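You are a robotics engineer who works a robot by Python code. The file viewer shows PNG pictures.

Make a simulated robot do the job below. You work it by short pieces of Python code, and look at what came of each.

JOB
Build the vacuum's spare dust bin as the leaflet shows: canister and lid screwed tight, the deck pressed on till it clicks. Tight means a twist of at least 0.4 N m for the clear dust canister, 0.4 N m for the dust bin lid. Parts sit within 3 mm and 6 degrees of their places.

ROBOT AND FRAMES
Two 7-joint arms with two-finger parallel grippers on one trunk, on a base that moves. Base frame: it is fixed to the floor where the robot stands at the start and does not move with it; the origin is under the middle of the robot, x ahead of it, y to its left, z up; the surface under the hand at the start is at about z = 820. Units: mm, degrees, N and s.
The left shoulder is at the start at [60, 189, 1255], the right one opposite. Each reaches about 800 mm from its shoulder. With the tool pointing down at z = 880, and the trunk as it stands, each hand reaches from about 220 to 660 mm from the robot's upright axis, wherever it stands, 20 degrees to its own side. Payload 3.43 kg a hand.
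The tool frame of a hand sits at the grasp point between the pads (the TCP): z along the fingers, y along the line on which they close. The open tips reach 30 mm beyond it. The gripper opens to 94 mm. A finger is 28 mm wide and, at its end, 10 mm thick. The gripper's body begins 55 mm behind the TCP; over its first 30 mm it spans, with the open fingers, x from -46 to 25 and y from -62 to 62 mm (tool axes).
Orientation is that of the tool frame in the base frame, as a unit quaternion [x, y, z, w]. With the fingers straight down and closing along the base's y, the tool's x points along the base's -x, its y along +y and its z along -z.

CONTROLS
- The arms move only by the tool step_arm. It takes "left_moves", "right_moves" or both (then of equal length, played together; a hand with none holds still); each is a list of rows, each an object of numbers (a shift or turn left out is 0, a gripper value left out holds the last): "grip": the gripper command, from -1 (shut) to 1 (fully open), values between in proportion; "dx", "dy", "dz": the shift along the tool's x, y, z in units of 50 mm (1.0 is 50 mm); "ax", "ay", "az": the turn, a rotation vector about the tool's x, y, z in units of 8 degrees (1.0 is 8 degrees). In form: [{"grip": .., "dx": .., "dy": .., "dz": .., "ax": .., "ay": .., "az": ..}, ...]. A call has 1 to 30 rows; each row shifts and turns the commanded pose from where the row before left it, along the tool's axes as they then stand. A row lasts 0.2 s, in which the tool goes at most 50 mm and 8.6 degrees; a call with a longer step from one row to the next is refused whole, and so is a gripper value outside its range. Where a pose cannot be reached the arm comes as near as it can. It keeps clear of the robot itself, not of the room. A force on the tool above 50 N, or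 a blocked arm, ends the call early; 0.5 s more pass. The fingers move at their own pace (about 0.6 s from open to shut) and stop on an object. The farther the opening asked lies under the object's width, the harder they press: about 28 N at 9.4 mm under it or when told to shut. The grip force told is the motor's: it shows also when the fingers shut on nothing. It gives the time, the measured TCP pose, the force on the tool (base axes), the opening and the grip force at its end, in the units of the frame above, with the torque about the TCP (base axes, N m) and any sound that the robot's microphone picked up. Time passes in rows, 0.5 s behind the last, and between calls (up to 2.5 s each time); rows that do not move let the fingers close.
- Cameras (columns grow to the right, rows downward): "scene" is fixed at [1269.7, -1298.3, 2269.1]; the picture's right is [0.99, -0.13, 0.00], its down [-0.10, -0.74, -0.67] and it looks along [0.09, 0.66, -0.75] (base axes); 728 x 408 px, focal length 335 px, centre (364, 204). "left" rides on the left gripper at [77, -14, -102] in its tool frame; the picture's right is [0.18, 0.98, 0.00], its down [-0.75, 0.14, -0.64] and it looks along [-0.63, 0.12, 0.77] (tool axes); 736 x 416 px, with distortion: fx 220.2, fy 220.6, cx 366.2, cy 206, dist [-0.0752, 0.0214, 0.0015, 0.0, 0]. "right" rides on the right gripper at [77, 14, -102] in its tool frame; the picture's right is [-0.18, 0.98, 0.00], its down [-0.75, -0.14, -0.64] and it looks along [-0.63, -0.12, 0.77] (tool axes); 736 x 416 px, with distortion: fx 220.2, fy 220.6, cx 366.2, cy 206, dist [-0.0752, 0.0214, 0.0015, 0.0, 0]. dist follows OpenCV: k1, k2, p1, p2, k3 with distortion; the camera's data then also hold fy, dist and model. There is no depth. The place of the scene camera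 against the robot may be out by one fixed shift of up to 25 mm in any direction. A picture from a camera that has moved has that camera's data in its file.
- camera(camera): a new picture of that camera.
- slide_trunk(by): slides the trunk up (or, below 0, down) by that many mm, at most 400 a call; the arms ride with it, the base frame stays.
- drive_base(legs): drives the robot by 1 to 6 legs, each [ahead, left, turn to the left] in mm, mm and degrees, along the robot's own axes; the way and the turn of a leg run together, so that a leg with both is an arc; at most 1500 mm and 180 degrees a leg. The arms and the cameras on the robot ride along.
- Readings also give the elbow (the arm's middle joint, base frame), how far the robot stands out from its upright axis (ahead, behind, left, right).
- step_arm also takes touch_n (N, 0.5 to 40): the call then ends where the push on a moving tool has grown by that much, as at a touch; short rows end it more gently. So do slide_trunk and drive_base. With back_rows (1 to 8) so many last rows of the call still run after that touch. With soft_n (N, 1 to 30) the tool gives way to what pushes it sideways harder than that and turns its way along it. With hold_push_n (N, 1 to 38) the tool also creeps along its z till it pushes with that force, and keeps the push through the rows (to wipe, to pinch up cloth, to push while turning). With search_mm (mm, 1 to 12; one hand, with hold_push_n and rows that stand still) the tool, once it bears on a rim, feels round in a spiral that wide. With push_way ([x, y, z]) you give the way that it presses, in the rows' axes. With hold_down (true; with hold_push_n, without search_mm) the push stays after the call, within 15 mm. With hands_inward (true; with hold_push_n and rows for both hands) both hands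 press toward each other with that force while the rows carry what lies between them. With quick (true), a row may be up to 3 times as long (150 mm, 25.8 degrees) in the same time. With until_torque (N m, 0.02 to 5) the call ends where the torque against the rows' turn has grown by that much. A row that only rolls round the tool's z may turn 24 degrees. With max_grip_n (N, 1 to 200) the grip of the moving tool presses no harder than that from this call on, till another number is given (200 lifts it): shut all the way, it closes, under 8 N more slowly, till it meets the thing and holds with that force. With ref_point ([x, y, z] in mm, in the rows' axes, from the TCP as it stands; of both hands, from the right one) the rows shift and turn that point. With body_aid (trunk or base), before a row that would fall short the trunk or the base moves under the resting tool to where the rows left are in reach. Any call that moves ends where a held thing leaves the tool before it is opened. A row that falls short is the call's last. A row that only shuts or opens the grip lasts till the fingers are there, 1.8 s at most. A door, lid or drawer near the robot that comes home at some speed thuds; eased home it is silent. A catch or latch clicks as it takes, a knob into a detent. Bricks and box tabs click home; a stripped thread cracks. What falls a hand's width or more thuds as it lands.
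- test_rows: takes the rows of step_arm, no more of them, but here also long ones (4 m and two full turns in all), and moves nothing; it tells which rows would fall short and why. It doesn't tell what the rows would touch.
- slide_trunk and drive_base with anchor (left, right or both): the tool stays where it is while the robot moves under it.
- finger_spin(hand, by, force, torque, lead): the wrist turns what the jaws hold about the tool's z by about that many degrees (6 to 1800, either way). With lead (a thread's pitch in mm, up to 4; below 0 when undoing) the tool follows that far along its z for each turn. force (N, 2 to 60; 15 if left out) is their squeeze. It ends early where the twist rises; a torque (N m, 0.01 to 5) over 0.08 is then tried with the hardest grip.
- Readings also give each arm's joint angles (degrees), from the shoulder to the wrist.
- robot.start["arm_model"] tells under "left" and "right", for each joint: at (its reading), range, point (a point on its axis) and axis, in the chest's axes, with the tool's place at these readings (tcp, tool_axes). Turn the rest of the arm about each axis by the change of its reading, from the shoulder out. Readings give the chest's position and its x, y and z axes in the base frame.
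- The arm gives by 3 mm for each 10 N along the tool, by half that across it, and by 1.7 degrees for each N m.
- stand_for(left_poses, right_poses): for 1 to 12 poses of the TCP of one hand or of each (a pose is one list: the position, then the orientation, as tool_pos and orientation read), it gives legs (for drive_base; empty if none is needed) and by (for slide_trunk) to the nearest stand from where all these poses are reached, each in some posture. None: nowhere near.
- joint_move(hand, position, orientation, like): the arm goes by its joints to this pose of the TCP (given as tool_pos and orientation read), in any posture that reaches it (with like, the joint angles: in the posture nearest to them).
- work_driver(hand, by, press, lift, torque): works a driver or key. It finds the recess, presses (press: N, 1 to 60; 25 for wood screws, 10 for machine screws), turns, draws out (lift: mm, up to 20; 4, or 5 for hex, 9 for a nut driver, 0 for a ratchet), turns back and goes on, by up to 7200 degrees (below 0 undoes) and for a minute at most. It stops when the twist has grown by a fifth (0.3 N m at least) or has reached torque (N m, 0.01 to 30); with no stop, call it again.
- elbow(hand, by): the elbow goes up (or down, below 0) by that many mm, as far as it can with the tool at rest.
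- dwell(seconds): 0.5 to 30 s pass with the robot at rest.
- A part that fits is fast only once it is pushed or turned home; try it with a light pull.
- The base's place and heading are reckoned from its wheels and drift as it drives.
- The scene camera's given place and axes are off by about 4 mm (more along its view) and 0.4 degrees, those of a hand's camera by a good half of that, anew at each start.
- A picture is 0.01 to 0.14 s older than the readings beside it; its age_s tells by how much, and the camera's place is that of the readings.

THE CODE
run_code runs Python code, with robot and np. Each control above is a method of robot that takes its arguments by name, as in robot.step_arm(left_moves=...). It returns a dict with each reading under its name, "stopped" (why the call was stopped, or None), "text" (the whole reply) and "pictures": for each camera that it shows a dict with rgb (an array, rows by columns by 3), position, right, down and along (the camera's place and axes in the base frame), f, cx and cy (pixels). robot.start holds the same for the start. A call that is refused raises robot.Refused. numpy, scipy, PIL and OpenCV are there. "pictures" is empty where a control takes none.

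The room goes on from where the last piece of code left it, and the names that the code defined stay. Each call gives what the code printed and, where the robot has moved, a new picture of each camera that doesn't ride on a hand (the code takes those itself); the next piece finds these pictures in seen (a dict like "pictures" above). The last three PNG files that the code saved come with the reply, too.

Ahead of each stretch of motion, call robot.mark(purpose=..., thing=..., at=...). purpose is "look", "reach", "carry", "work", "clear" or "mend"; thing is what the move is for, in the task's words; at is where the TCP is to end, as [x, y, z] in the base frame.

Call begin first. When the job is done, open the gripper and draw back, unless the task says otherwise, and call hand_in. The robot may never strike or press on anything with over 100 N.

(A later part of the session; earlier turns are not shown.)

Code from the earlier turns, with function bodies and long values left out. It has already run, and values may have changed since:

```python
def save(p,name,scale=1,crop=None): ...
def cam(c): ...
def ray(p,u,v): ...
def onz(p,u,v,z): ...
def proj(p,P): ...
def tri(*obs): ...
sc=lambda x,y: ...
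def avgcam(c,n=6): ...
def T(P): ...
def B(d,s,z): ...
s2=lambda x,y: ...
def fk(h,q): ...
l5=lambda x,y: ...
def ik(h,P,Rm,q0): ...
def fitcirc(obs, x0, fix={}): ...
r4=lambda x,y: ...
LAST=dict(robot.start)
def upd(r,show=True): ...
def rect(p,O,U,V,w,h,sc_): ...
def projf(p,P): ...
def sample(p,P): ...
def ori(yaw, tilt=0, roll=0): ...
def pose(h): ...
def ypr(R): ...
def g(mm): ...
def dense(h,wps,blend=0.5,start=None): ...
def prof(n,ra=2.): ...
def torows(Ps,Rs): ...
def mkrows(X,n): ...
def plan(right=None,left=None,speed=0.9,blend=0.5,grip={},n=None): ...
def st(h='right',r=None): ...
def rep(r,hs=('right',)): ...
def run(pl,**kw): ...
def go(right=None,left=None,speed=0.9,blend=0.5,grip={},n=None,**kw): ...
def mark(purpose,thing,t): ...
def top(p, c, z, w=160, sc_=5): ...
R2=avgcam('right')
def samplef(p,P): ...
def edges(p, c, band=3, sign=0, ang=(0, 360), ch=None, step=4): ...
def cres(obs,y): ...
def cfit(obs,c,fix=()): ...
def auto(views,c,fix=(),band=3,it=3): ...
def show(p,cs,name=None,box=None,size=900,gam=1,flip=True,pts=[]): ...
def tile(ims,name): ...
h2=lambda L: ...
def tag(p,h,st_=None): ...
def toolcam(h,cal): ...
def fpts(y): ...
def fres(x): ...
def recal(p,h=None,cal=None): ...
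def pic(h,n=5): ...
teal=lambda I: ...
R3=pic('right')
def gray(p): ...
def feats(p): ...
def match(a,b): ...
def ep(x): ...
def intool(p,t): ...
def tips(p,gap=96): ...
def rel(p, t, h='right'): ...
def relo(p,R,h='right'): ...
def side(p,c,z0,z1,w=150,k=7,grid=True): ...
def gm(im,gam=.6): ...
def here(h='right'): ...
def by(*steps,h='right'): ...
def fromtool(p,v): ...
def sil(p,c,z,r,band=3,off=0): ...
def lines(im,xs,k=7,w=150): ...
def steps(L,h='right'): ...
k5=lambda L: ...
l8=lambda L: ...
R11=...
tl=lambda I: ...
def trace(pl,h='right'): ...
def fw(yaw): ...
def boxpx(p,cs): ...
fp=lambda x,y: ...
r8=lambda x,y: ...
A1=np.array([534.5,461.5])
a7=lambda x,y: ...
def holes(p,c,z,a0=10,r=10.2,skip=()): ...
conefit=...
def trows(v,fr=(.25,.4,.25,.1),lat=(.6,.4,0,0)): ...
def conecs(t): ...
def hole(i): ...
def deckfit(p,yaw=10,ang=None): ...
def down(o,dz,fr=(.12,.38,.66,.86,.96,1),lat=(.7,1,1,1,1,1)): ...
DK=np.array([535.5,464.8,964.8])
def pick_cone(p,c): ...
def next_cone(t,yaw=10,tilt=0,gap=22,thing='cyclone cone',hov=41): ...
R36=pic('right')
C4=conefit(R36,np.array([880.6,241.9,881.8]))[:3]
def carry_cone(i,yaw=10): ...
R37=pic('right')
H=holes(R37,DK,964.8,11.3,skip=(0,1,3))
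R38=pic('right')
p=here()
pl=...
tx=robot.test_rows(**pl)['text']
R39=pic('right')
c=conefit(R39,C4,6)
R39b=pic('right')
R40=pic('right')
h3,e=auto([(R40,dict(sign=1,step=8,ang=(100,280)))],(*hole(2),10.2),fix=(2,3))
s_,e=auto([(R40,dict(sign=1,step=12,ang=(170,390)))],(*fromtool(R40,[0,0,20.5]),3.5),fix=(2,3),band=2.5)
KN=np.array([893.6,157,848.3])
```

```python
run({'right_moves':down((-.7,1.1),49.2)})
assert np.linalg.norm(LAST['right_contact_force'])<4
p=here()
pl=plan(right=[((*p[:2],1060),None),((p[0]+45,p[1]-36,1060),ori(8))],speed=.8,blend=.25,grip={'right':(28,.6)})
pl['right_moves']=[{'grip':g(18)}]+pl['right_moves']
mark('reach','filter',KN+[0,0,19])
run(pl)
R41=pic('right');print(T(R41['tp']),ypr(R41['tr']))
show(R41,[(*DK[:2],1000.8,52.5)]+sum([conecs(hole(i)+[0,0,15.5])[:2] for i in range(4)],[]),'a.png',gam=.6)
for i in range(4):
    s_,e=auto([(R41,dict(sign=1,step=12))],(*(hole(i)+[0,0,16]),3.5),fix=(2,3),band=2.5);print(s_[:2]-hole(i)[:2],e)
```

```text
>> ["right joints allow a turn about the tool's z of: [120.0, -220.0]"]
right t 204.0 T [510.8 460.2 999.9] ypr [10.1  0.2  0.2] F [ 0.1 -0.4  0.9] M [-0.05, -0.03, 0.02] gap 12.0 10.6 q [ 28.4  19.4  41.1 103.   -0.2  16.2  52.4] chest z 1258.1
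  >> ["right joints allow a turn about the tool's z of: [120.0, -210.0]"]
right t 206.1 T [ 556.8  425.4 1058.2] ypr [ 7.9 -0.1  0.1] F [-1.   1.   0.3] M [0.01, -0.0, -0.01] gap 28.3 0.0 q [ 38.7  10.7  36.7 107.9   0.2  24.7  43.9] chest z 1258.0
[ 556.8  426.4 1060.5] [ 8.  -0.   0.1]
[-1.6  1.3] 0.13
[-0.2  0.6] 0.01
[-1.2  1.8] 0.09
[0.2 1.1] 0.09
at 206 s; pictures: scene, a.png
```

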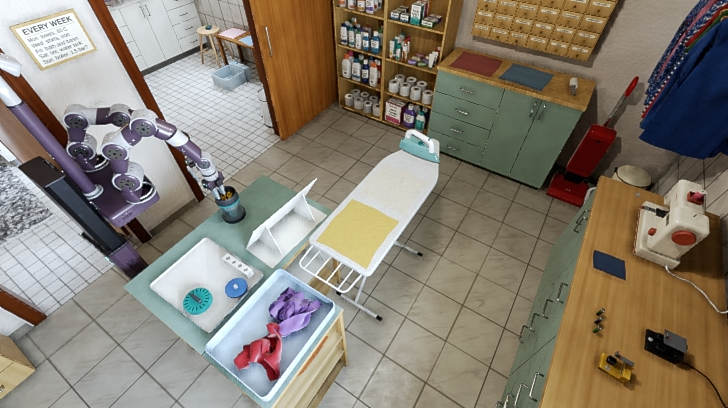

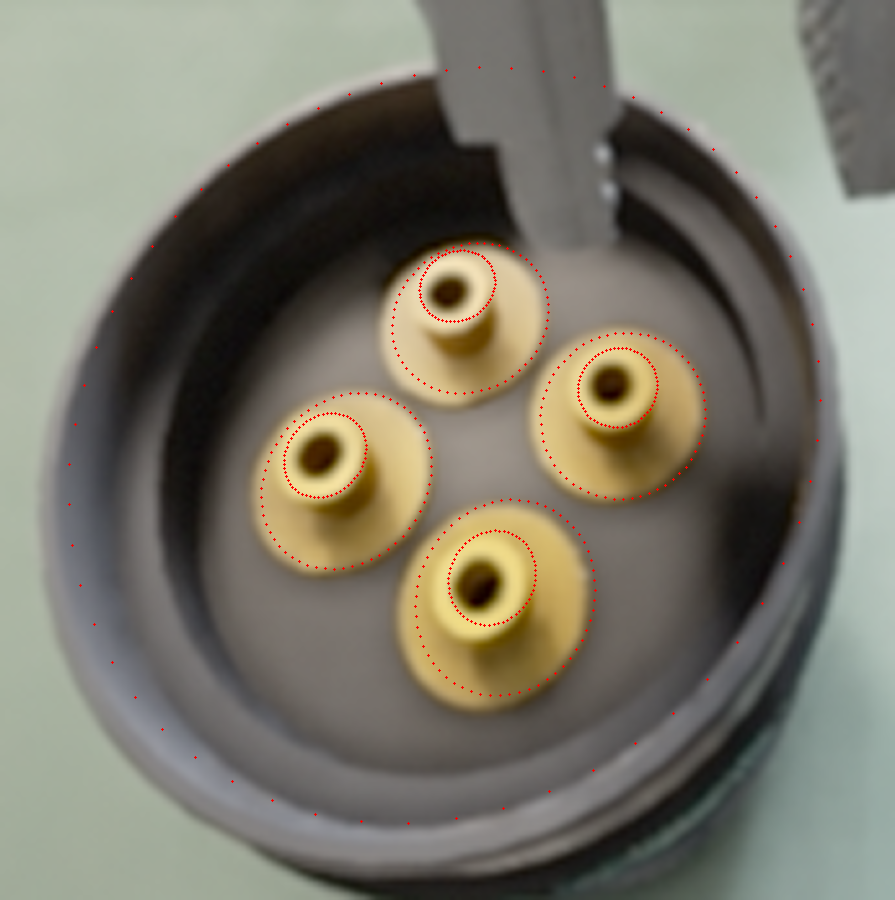

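```python
pl=plan(right=[((790,215,990),ori(2)),((893.3,156.5,892),ori(0))],speed=.85,blend=.6)
tx=robot.test_rows(**pl)['text'];print(tx);assert tx.startswith('every')
run(pl)
R42=pic('right');print(T(R42['tp']),ypr(R42['tr']))
blu=lambda I:I[...,2]-I[...,0]
k_,e=auto([(p,dict(sign=-1,step=10,ch=teal)) for p in (R42,R36,R39)],(*KN,7.5));print(k_,e)
f_,e=auto([(R42,dict(sign=-1,ch=blu,ang=(70,290))),(R39,dict(sign=-1,ch=blu,ang=(90,380))),(R36,dict(sign=-1,ch=blu,ang=(140,350)))],(*KN[:2],833,51.5));print(f_,e)
k_,e=auto([(R42,dict(sign=-1,step=10,ch=teal))],k_,fix=(2,));print(k_,e,intool(R42,k_))
show(R42,[k_,f_],'a.png',pts=tips(R42,30));save(R42,'r.png',2)
```

```text
every row is in reach
  >> ["right joints allow a turn about the tool's z of: [170.0, -170.0]"]
right t 209.4 T [895.3 155.8 893. ] ypr [ 0.1 -0.3 -0.2] F [ 0.9 -0.4  0.3] M [0.03, -0.04, 0.0] gap 28.3 0.1 q [93.1 75.5 14.5 43.9 -0.2 46.3 -2.4] chest z 1258.4
[895.4 155.5 894.9] [ 0.1 -0.2 -0.2]
[891.9 158.7 850.    7.6] 0.34
[891.5 159.  836.   51. ] 0.22
[892.  159.  850.    7.5] 0.09 [ 3.3  3.7 44.8]
at 209 s; pictures: scene, a.png, r.png
```

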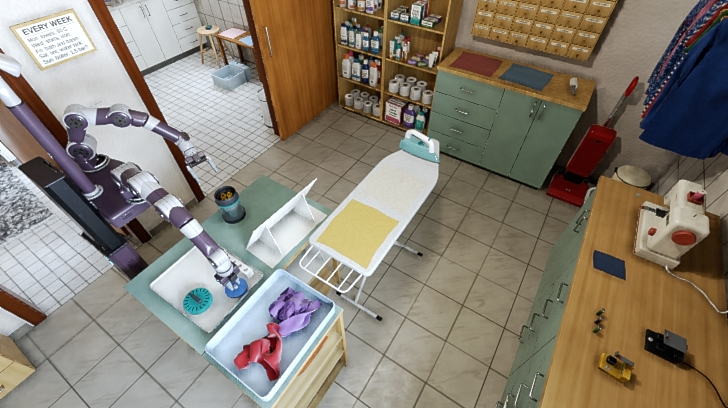

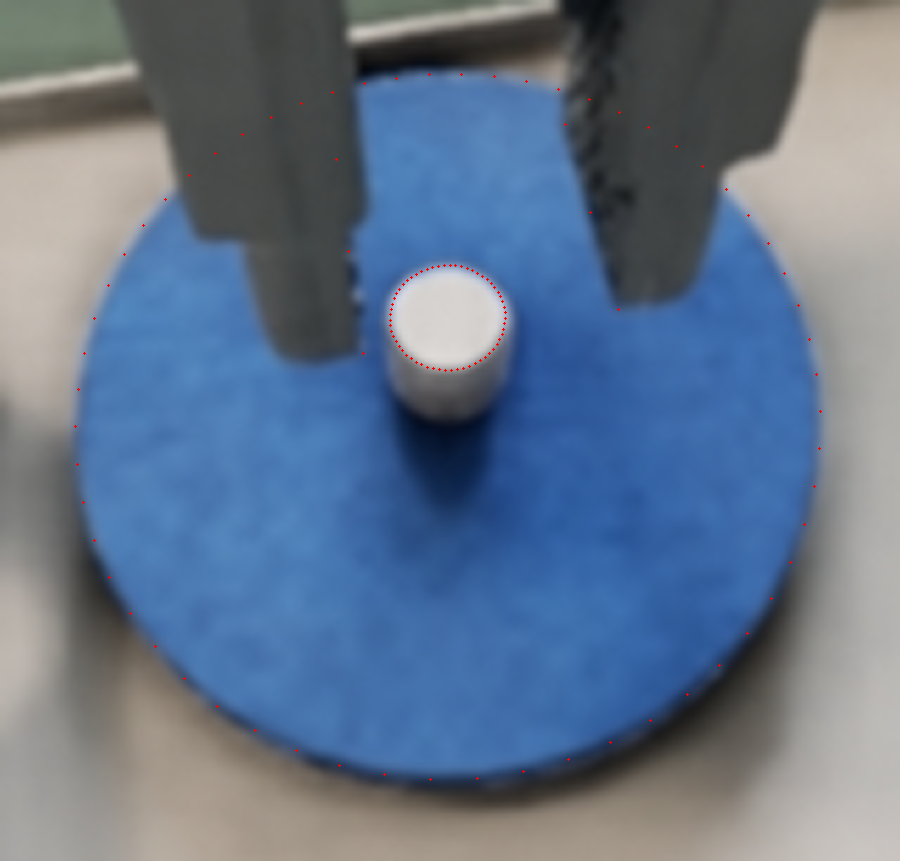

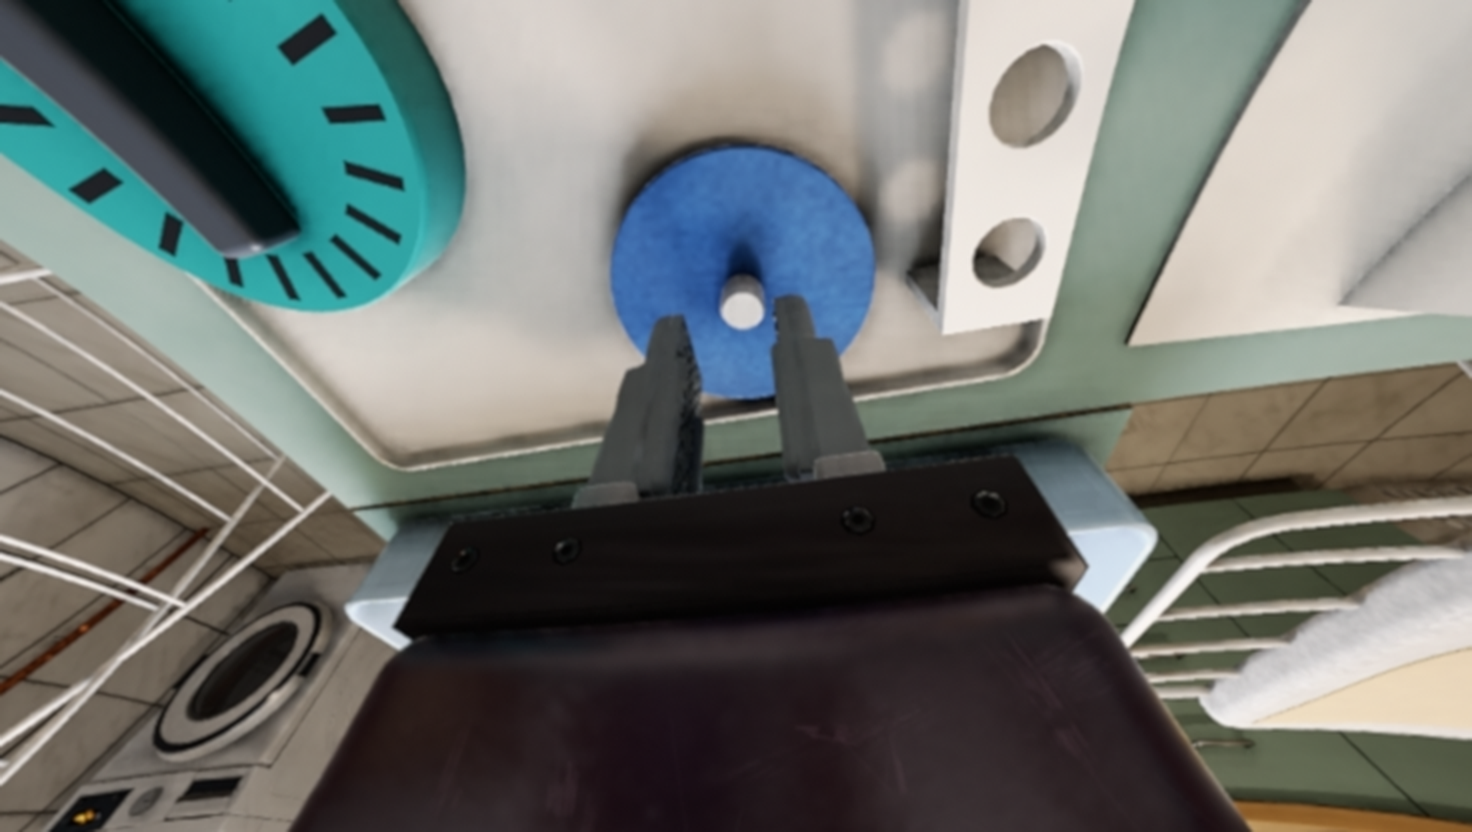

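```python
run({'right_moves':trows((3.4,3.5,26.3))+[{'grip':-1}]},max_grip_n=20)
assert 12<LAST['right_finger_gap']<18
R43=pic('right')
f_,e=auto([(R43,dict(sign=-1,ch=blu,ang=(80,280)))],(891.5,159,836,51.1),fix=(3,));print(f_,e,intool(R43,f_));FT=intool(R43,f_)
p=here();mark('carry','filter',(535,465,1026))
go(right=[(p+[-4,0,80],None),((760,250,1020),ori(15)),((610,385,1068),ori(42)),((540,459,1068),ori(55)),((535,465,1050),ori(55))],speed=.8,blend=.3)
R44=pic('right');L44=pic('left');print(T(R44['tp']),ypr(R44['tr']))
f_,e=auto([(R44,dict(sign=-1,ch=blu,ang=(135,335)))],(*fromtool(R44,FT),51.1),fix=(3,));print(f_,e,intool(R44,f_))
tile([show(R44,[f_,(*DK[:2],1000.8,52.5),(*DK[:2],1000.8,55.3)],gam=.6),lines(gm(side(L44,A1,940,1065,140,7)[0],.5),(-56,0,56),w=140)],'a.png')
```

```text
>> ["right joints allow a turn about the tool's z of: [170.0, -170.0]"]
right t 211.9 T [891.5 158.9 868. ] ypr [ 0.2 -0.   0. ] F [0.5 0.5 0.9] M [0.0, -0.04, -0.01] gap 14.6 16.3 q [92.7 79.2 14.4 41.8  0.  44.5 -2.2] chest z 1258.4
[892.6 160.  836.9  51.1] 0.1 [-0.6  0.3 33.3]
  >> ["right joints allow a turn about the tool's z of: [160.0, -170.0]"]
right t 215.7 T [ 534.2  468.  1049.4] ypr [54.7 -0.1 -0.1] F [-0.3  0.1  0. ] M [-0.02, -0.01, -0.01] gap 14.6 17.2 q [ 31.2  14.6  36.7 102.5  -0.2  26.2   4.8] chest z 1258.2
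[ 534.9  467.6 1051.2] [54.9 -0.   0.1]
[ 535.   468.1 1018.    51.1] 0.16 [-0.5  0.1 33.2]
at 216 s; pictures: scene, a.png
```

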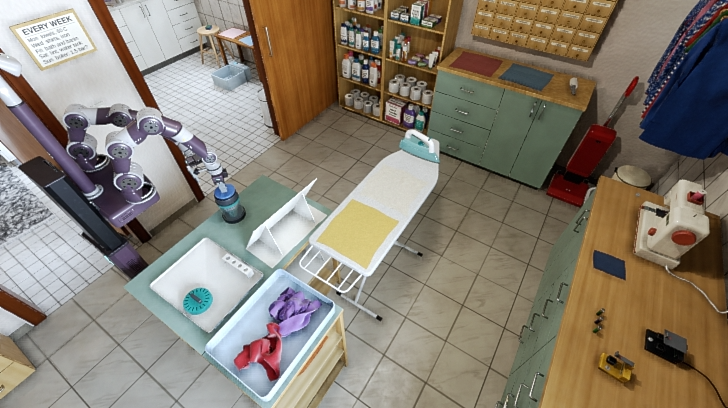

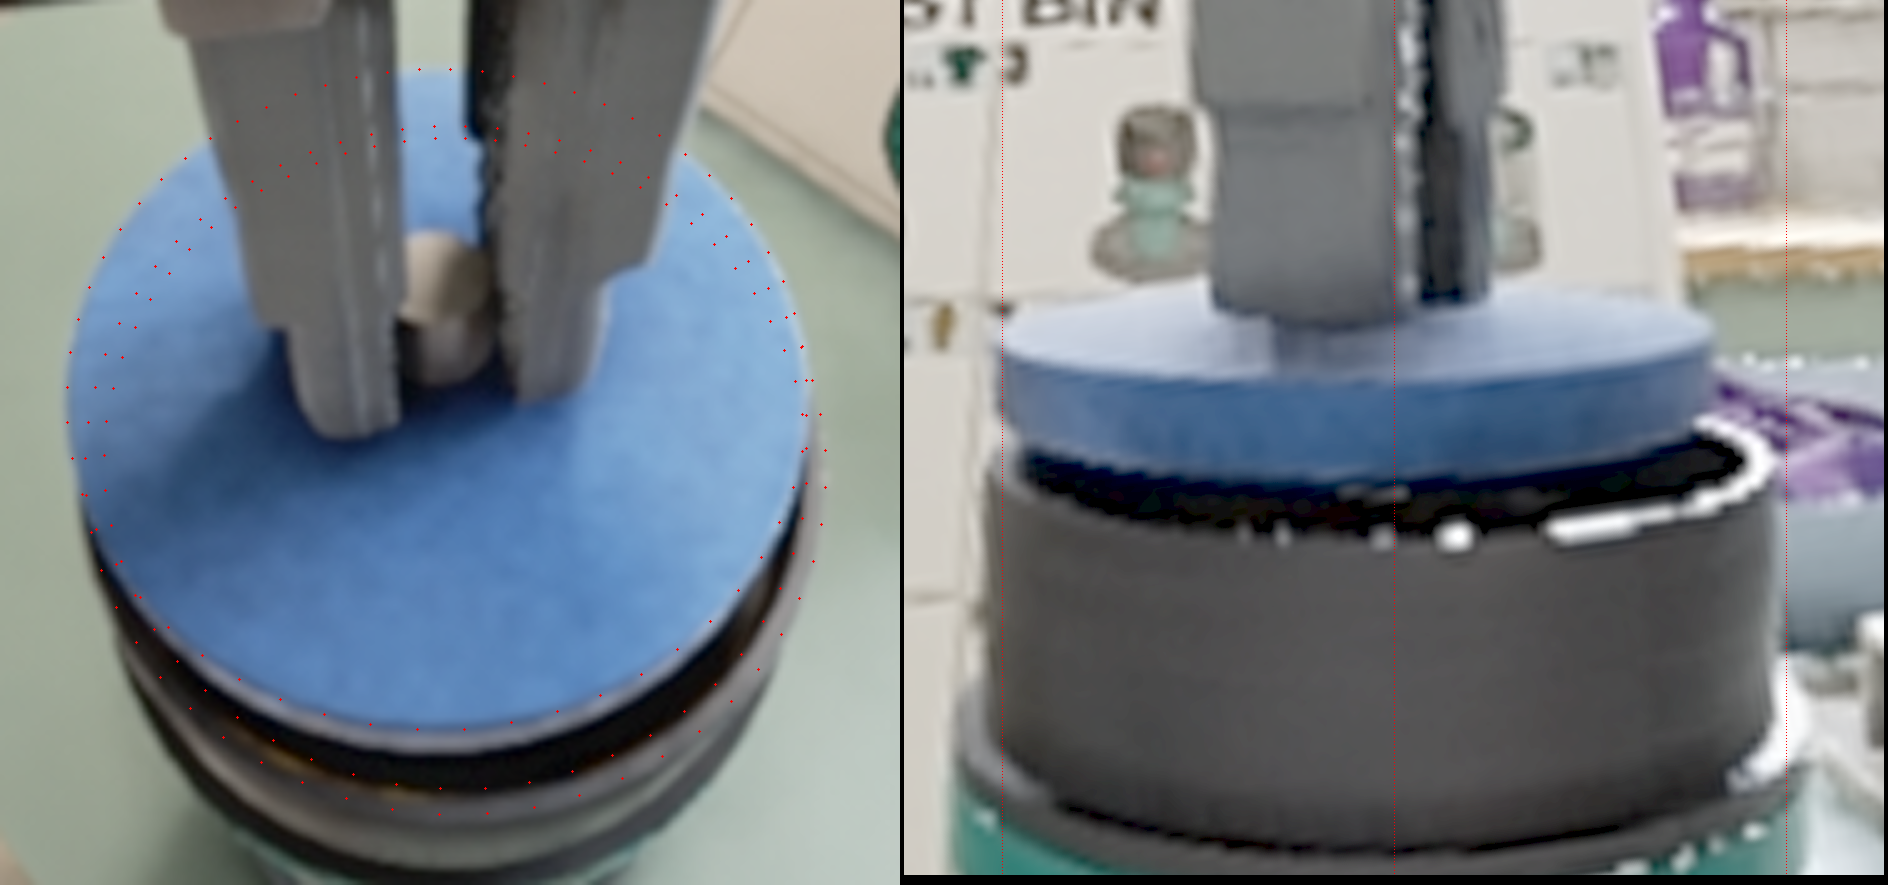

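```python
di,e=auto([(R44,dict(sign=1,ang=(170,305),step=3))],(*DK[:2],1000.8,52.5),fix=(2,3),band=2.5);print(di,e,'offset',di[:2]-f_[:2])
print(sil(L44,A1,1013,51.5,off=-5),sil(L44,A1,990,56.5,off=-2),sil(L44,A1,980,56.5,off=-2))
```

```text
[ 534.6  464.3 1000.8   52.5] 0.1 offset [-0.4 -3.8]
[1013.    -5.7   51.3] [990.   -2.3  56.7] [980.   -2.7  56.3]
at 216 s; pictures: none, as the robot has not moved
```

```python
run({'right_moves':steps([(-.3,-2.8,-.5)]+[(-.4,-3.5,-z) for z in (2.5,6,10,14.5,19,23,26,28.5,31)])},touch_n=3.5)
R45=pic('right');L45=pic('left');print(T(R45['tp']),ypr(R45['tr']))
f_,e=auto([(R45,dict(sign=-1,ch=blu,ang=[(110,160),(310,370)]))],(*fromtool(R45,FT),51.1),fix=(2,3));print(f_,e,intool(R45,f_))
tile([show(R45,[f_,(*DK[:2],1000.8,52.5)],gam=.6),lines(gm(side(L45,A1,940,1065,140,7)[0],.5),(-56,0,56),w=140)],'a.png')
save(R11,'b.png',7,(95,0,270,115))
```

```text
STOPPED stopped in row 9 (right hand): the force on the tool changed by as much as was asked; the commanded pose now lies on the row's line, as far along as the tool got
  >> ["right joints allow a turn about the tool's z of: [160.0, -170.0]", "stopped in row 9 (right hand): the force on the tool changed by as much as was asked; the commanded pose now lies on the row's line, as far along as the tool got"]
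right t 217.9 T [ 535.3  463.9 1026.4] ypr [54.7 -0.1  0. ] F [-0.3  0.4  0.3] M [0.03, 0.04, -0.01] gap 14.6 16.9 q [ 31.7  17.2  38.6 101.8  -0.1  22.4   4.1] chest z 1258.2
[ 535.2  464.7 1028.9] [54.9 -0.  -0. ]
[535.8 465.7 995.6  51.1] 0.2 [-1.2  0.1 33.3]
at 218 s; pictures: scene, a.png, b.png
```

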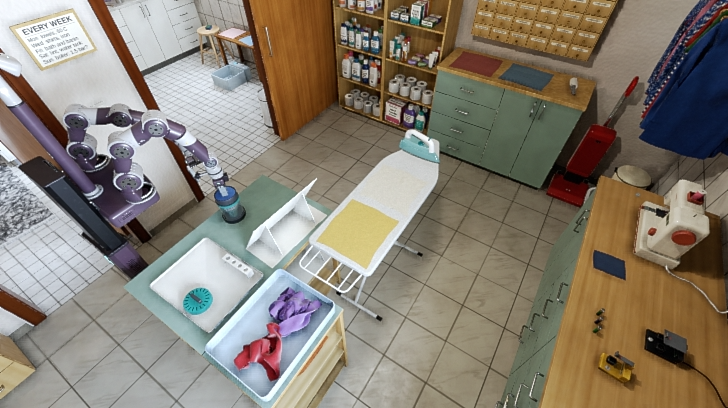

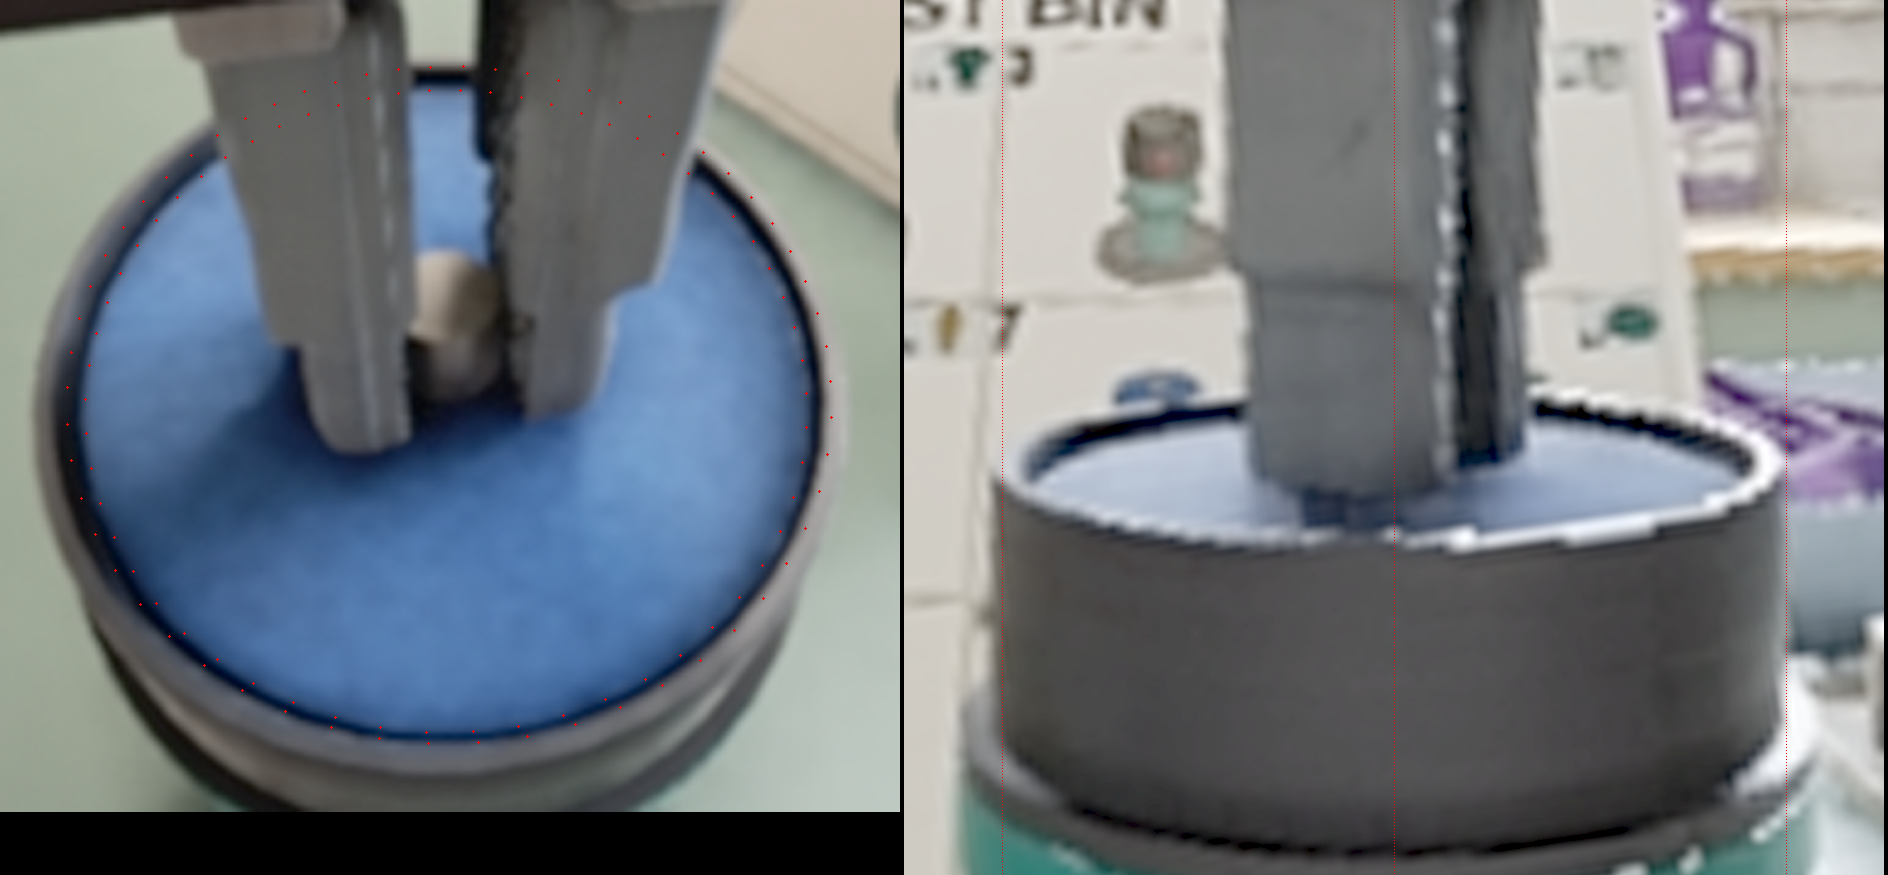

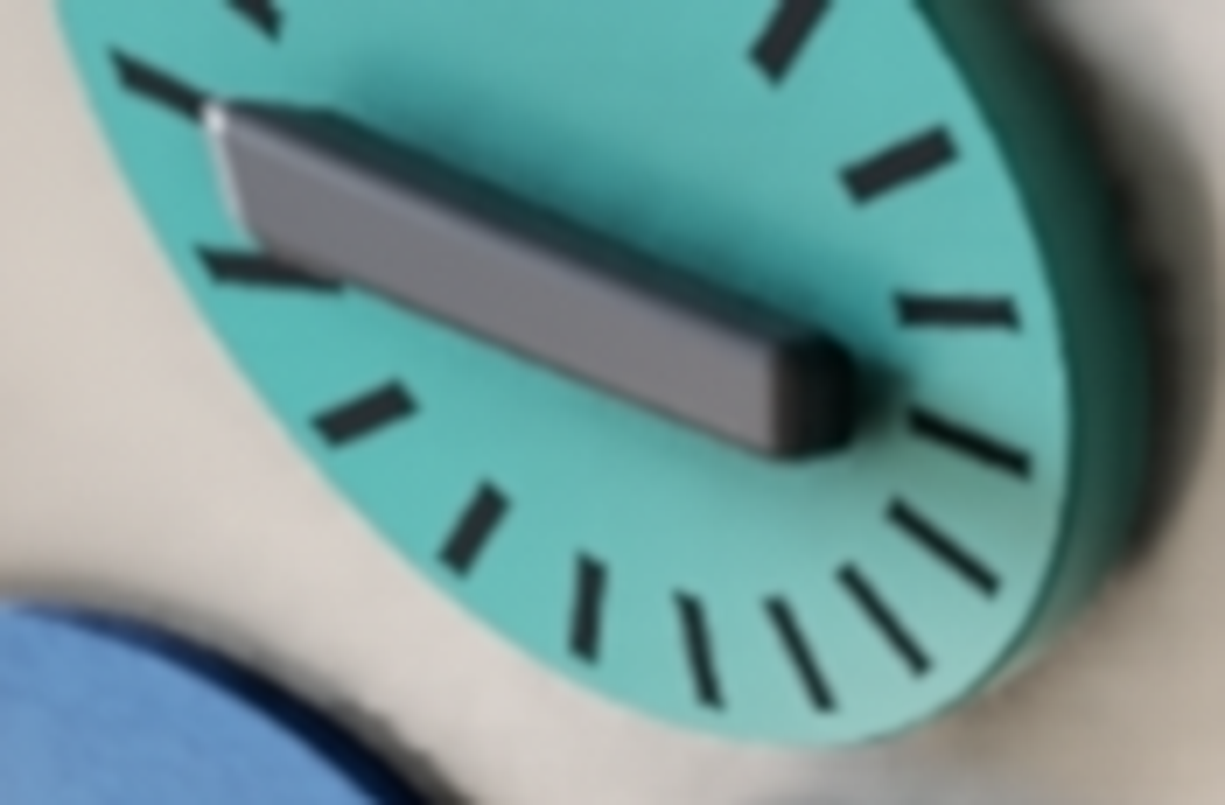

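```python
b7=lambda x,y:(95+x/7,y/7)
lt,e=cfit([(R11,[b7(*a) for a in [(55,10),(150,245),(300,460),(500,640),(700,735),(850,745),(1000,655),(1072,440),(1030,200),(920,10)]]),(R2,h2([(252,362),(275,335),(320,334),(390,364),(435,415),(432,452),(390,466),(275,410)])),(R42,h2([(335,5),(390,110),(425,210),(405,275),(330,311),(230,296),(100,232)]))],(805,12,855,60));print(lt,e)
for n,o in [('near end',[(R11,*b7(772,400)),(R2,326/2,391/2),(R3,244/2,434/2)]),('far end',[(R11,*b7(230,180)),(R2,338/2,453/2),(R3,274/2,500/2),(R42,240/2,250/2)])]:
    X,e=tri(*o);print(n,T(X),np.array(e))
tile([top(p,lt,lt[2],140,4.3) for p in (R11,R2,R42)],'a.png')
tile([show(p,[lt,(*lt[:2],825,lt[3])],size=700) for p in (R3,L44)],'b.png')
```

```text
[802.8  15.2 851.8  59.2] 0.56
near end [773.4  13.3 868.7] [0.8 1.4 0.7]
far end [832.5  15.4 870.3] [0.1 0.3 0.6 0.5]
at 218 s; pictures: a.png, b.png
```

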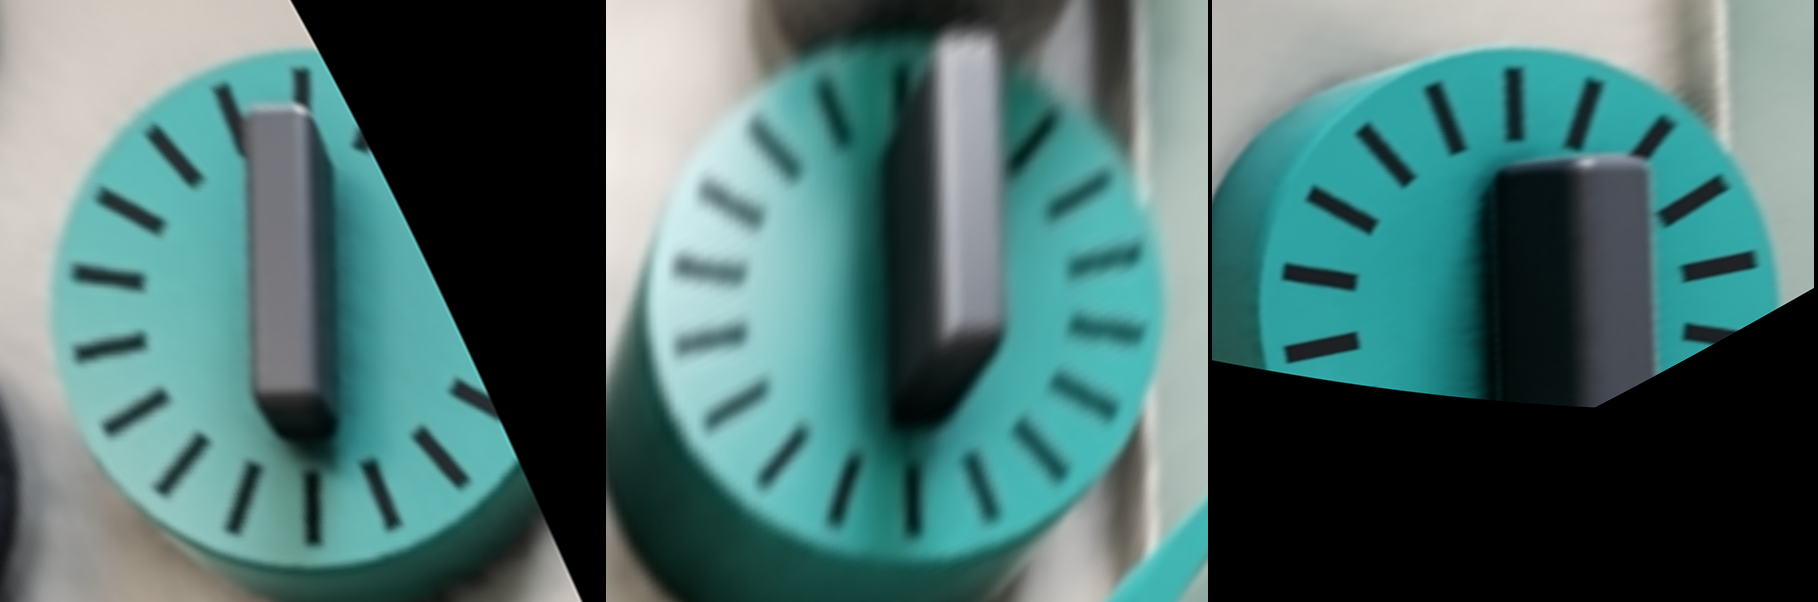

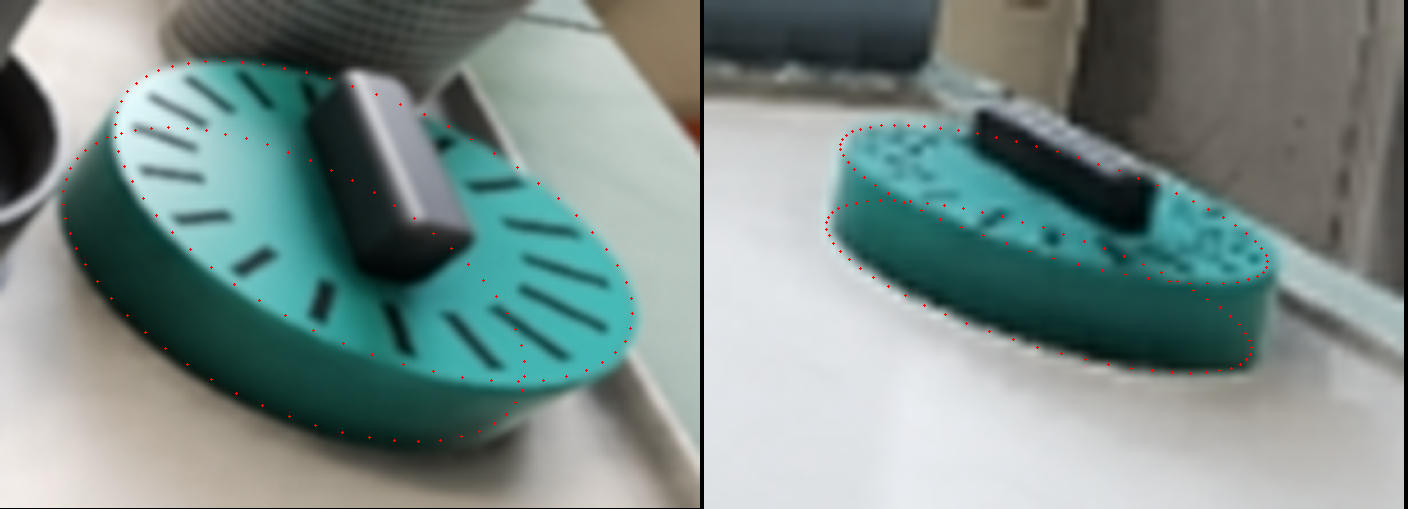

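```python
p=here()
pl=plan(right=[((*p[:2],1064),None),((595,365,1058),ori(63)),((803,14.5,915),ori(91.3))],speed=.85,blend=.3,grip={'right':(80,.3)})
pl['right_moves']=[{'grip':g(26)}]+pl['right_moves']
tx=robot.test_rows(**pl)['text'];print(tx);assert tx.startswith('every')
mark('reach','dust bin lid',(803,14.5,885))
run(pl,max_grip_n=200)
R46=pic('right');L46=pic('left');print(T(R46['tp']),ypr(R46['tr']))
for z in (851,853):
    c,e=auto([(R46,dict(sign=1,ch=tl,ang=[(45,135),(195,235),(310,345)]))],(803,14.5,z,59.7),fix=(2,),band=4);print(c,e,intool(R46,c))
tile([show(R46,[c,(*c[:2],825,c[3])],size=800),top(R46,c,870,100,8)],'a.png')
tile([lines(gm(side(L46,A1,940,1065,140,7)[0],.5),(-56,0,56),w=140)],'b.png')
```

```text
every row is in reach
  >> ["right joints allow a turn about the tool's z of: [280.0, -60.0]"]
right t 222.7 T [804.3  13.4 915.2] ypr [91.1 -0.2 -0.2] F [-0.8 -0.   0.6] M [-0.02, -0.01, -0.05] gap 80.3 0.0 q [ 111.    55.7   27.7   64.1   -0.3   32.3 -111.3] chest z 1257.3
[803.1  14.2 917.6] [91.2 -0.2 -0.1]
[800.5  15.7 851.   60.7] 0.18 [-1.8  2.7 66.6]
[800.4  14.8 853.   59.9] 0.2 [-0.9  2.8 64.6]
at 223 s; pictures: scene, a.png, b.png
```

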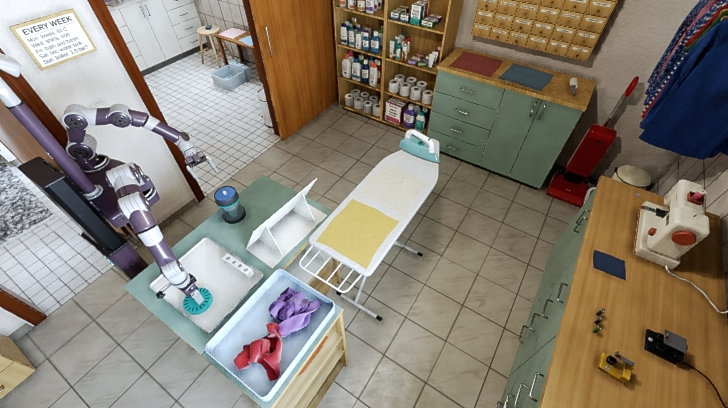

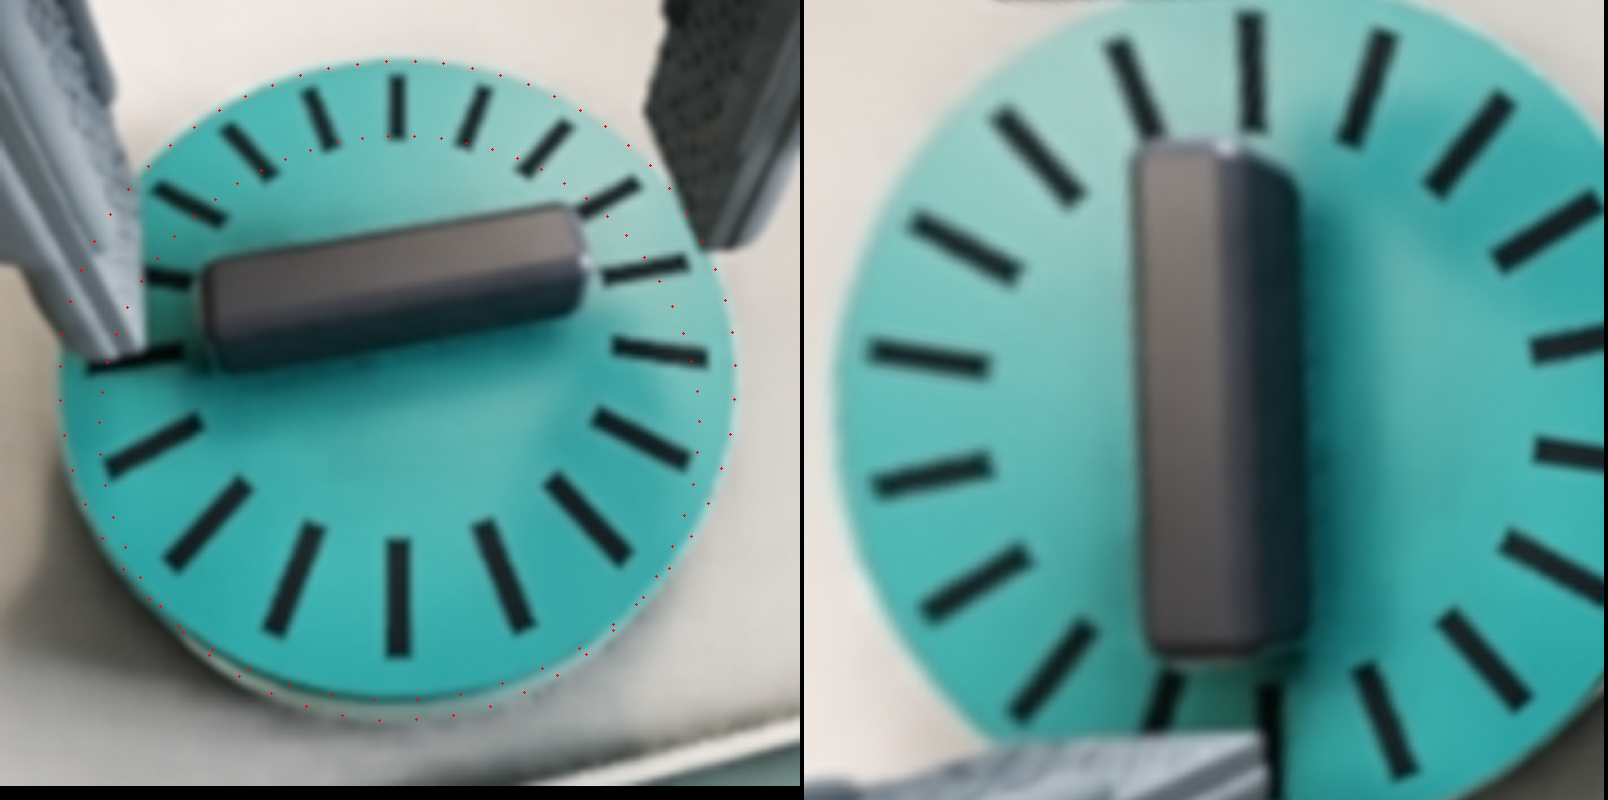

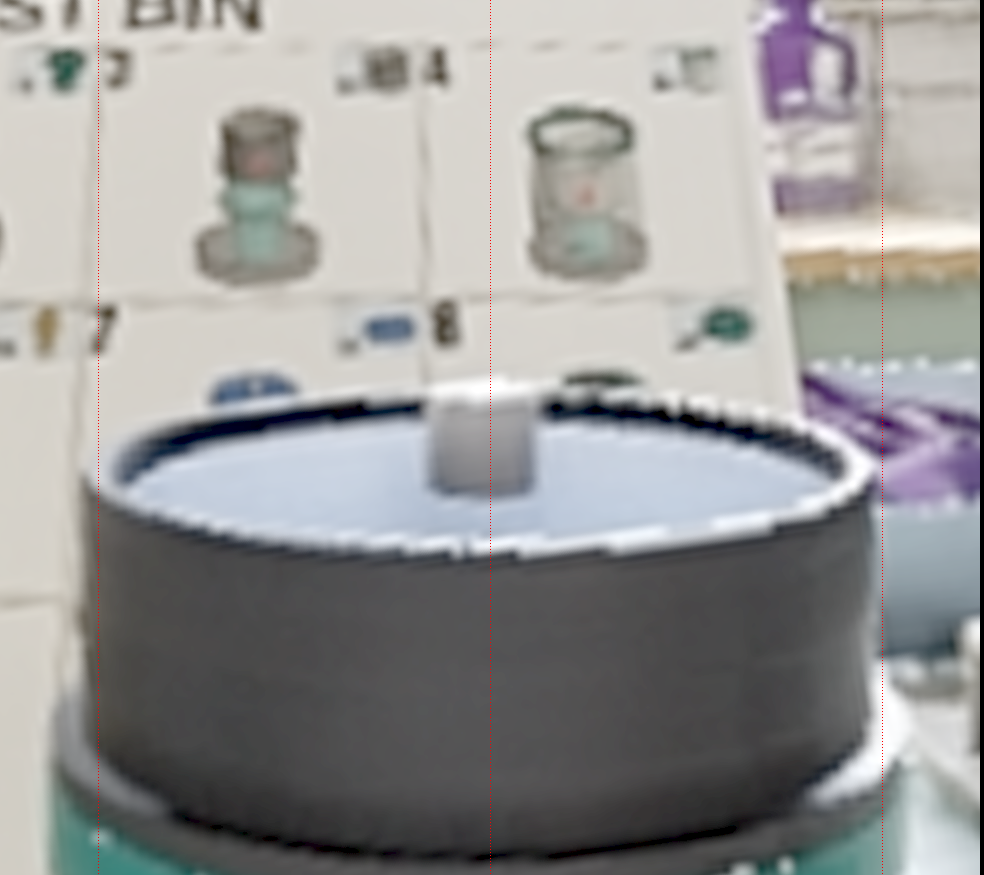

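```python
run({'right_moves':trows((-1.5,2.7,32.0))+[{'grip':-1}]})
R47=pic('right');print(T(R47['tp']),ypr(R47['tr']))
def lidfit(p,yaw,c0):
    return auto([(p,dict(sign=1,ch=tl,ang=[(yaw-40,yaw+35),(yaw+105,yaw+125),(yaw+220,yaw+245)],step=3))],(*c0[:3],60),fix=(3,),band=3)
c,e=lidfit(R47,91,(800.4,15.3,852.5));print(c,e,intool(R47,c));LT=intool(R47,c)
tile([show(R47,[c,(*c[:2],825,c[3])],size=800,pts=tips(R47,62)),top(R47,T(R47['tp']),c[2],130,6)],'a.png')
```

```text
>> ["right joints allow a turn about the tool's z of: [280.0, -60.0]"]
right t 224.8 T [801.3  15.5 885.3] ypr [91.3 -0.1 -0.2] F [-0.2 -0.3  0.9] M [-0.02, 0.04, 0.0] gap 65.1 28.0 q [ 111.    60.3   27.9   61.4    0.    30.1 -111.6] chest z 1257.3
[800.5  16.  885.6] [91.2 -0.  -0.2]
[800.4  15.1 852.1  60. ] 0.12 [ 0.9  0.1 33.5]
at 225 s; pictures: scene, a.png
```

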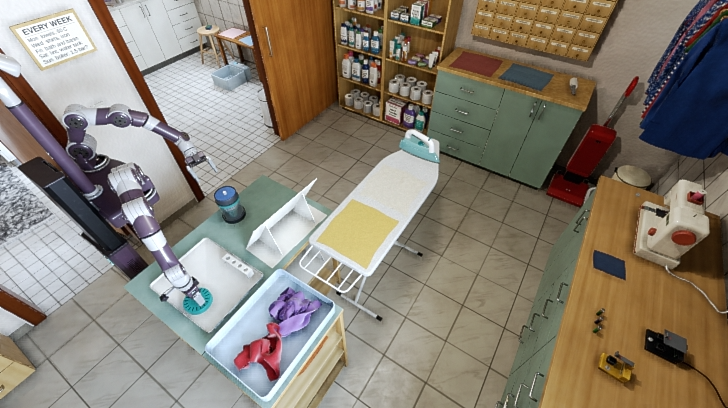

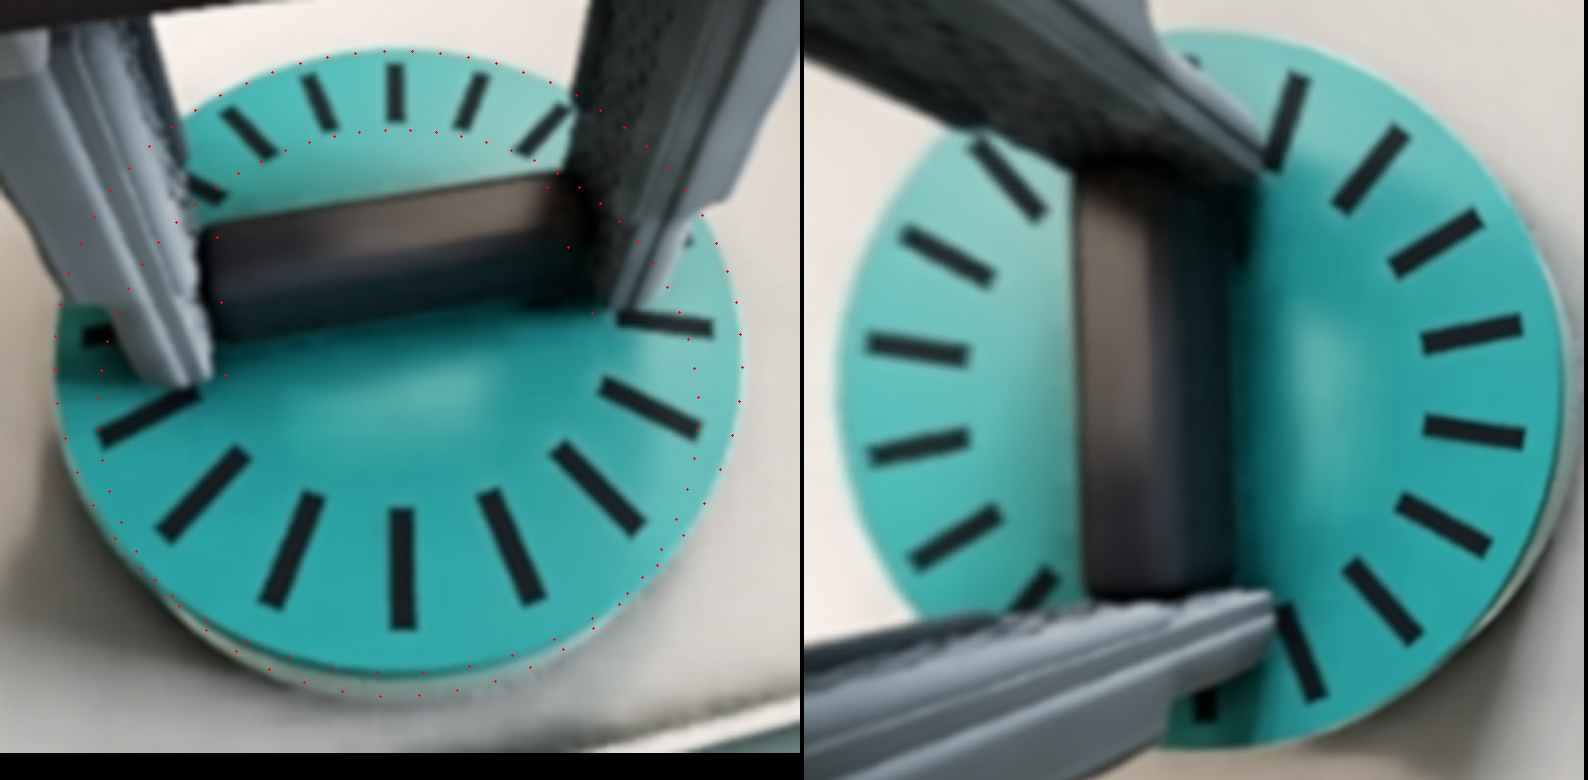

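```python
p=here();mark('carry','dust bin lid',(535,464.5,1050))
pl=plan(right=[(p+[-5,15,45],ori(98)),((730,210,1030),ori(143)),((600,395,1092),ori(197)),((534.3,464,1092),ori(222)),((534.3,464,1068),ori(222))],speed=.85,blend=.25)
tx=robot.test_rows(**pl)['text'];print(tx);assert tx.startswith('every')
run(pl)
R48=pic('right');L48=pic('left');print(T(R48['tp']),ypr(R48['tr']))
c,e=lidfit(R48,222,fromtool(R48,LT));print(c,e,intool(R48,c))
tile([show(R48,[c,(*DK[:2],843,62.5),(*DK[:2],948,60.4)],gam=.6),lines(gm(side(L48,A1,940,1065,140,7)[0],.5),(-56,0,56),w=140)],'a.png')
print(sil(L48,A1,1025,61.3,off=-2,band=4),sil(L48,A1,1012,61.3,off=-2,band=4),sil(L48,A1,990,56.5,off=-2),sil(L48,A1,980,56.5,off=-2))
```

```text
every row is in reach
  >> ["right joints allow a turn about the tool's z of: [330.0, -10.0]"]
right t 230.3 T [ 533.5  462.6 1069.5] ypr [-137.9   -0.    -0.2] F [ 0.3 -0.4 -0.6] M [0.01, -0.02, -0.01] gap 65.1 28.1 q [  31.7   11.3   35.8  104.2    0.3   28.7 -163.3] chest z 1258.1
[ 535.2  462.3 1070.9] [-138.     0.1   -0.2]
[ 535.7  463.  1037.4   60. ] 0.13 [ 1.  -0.1 33.5]
[1025.    -2.1   61.5] [1012.    -1.9   61.6] [990.   -2.7  56.8] [980.   -3.2  56.3]
at 230 s; pictures: scene, a.png
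```

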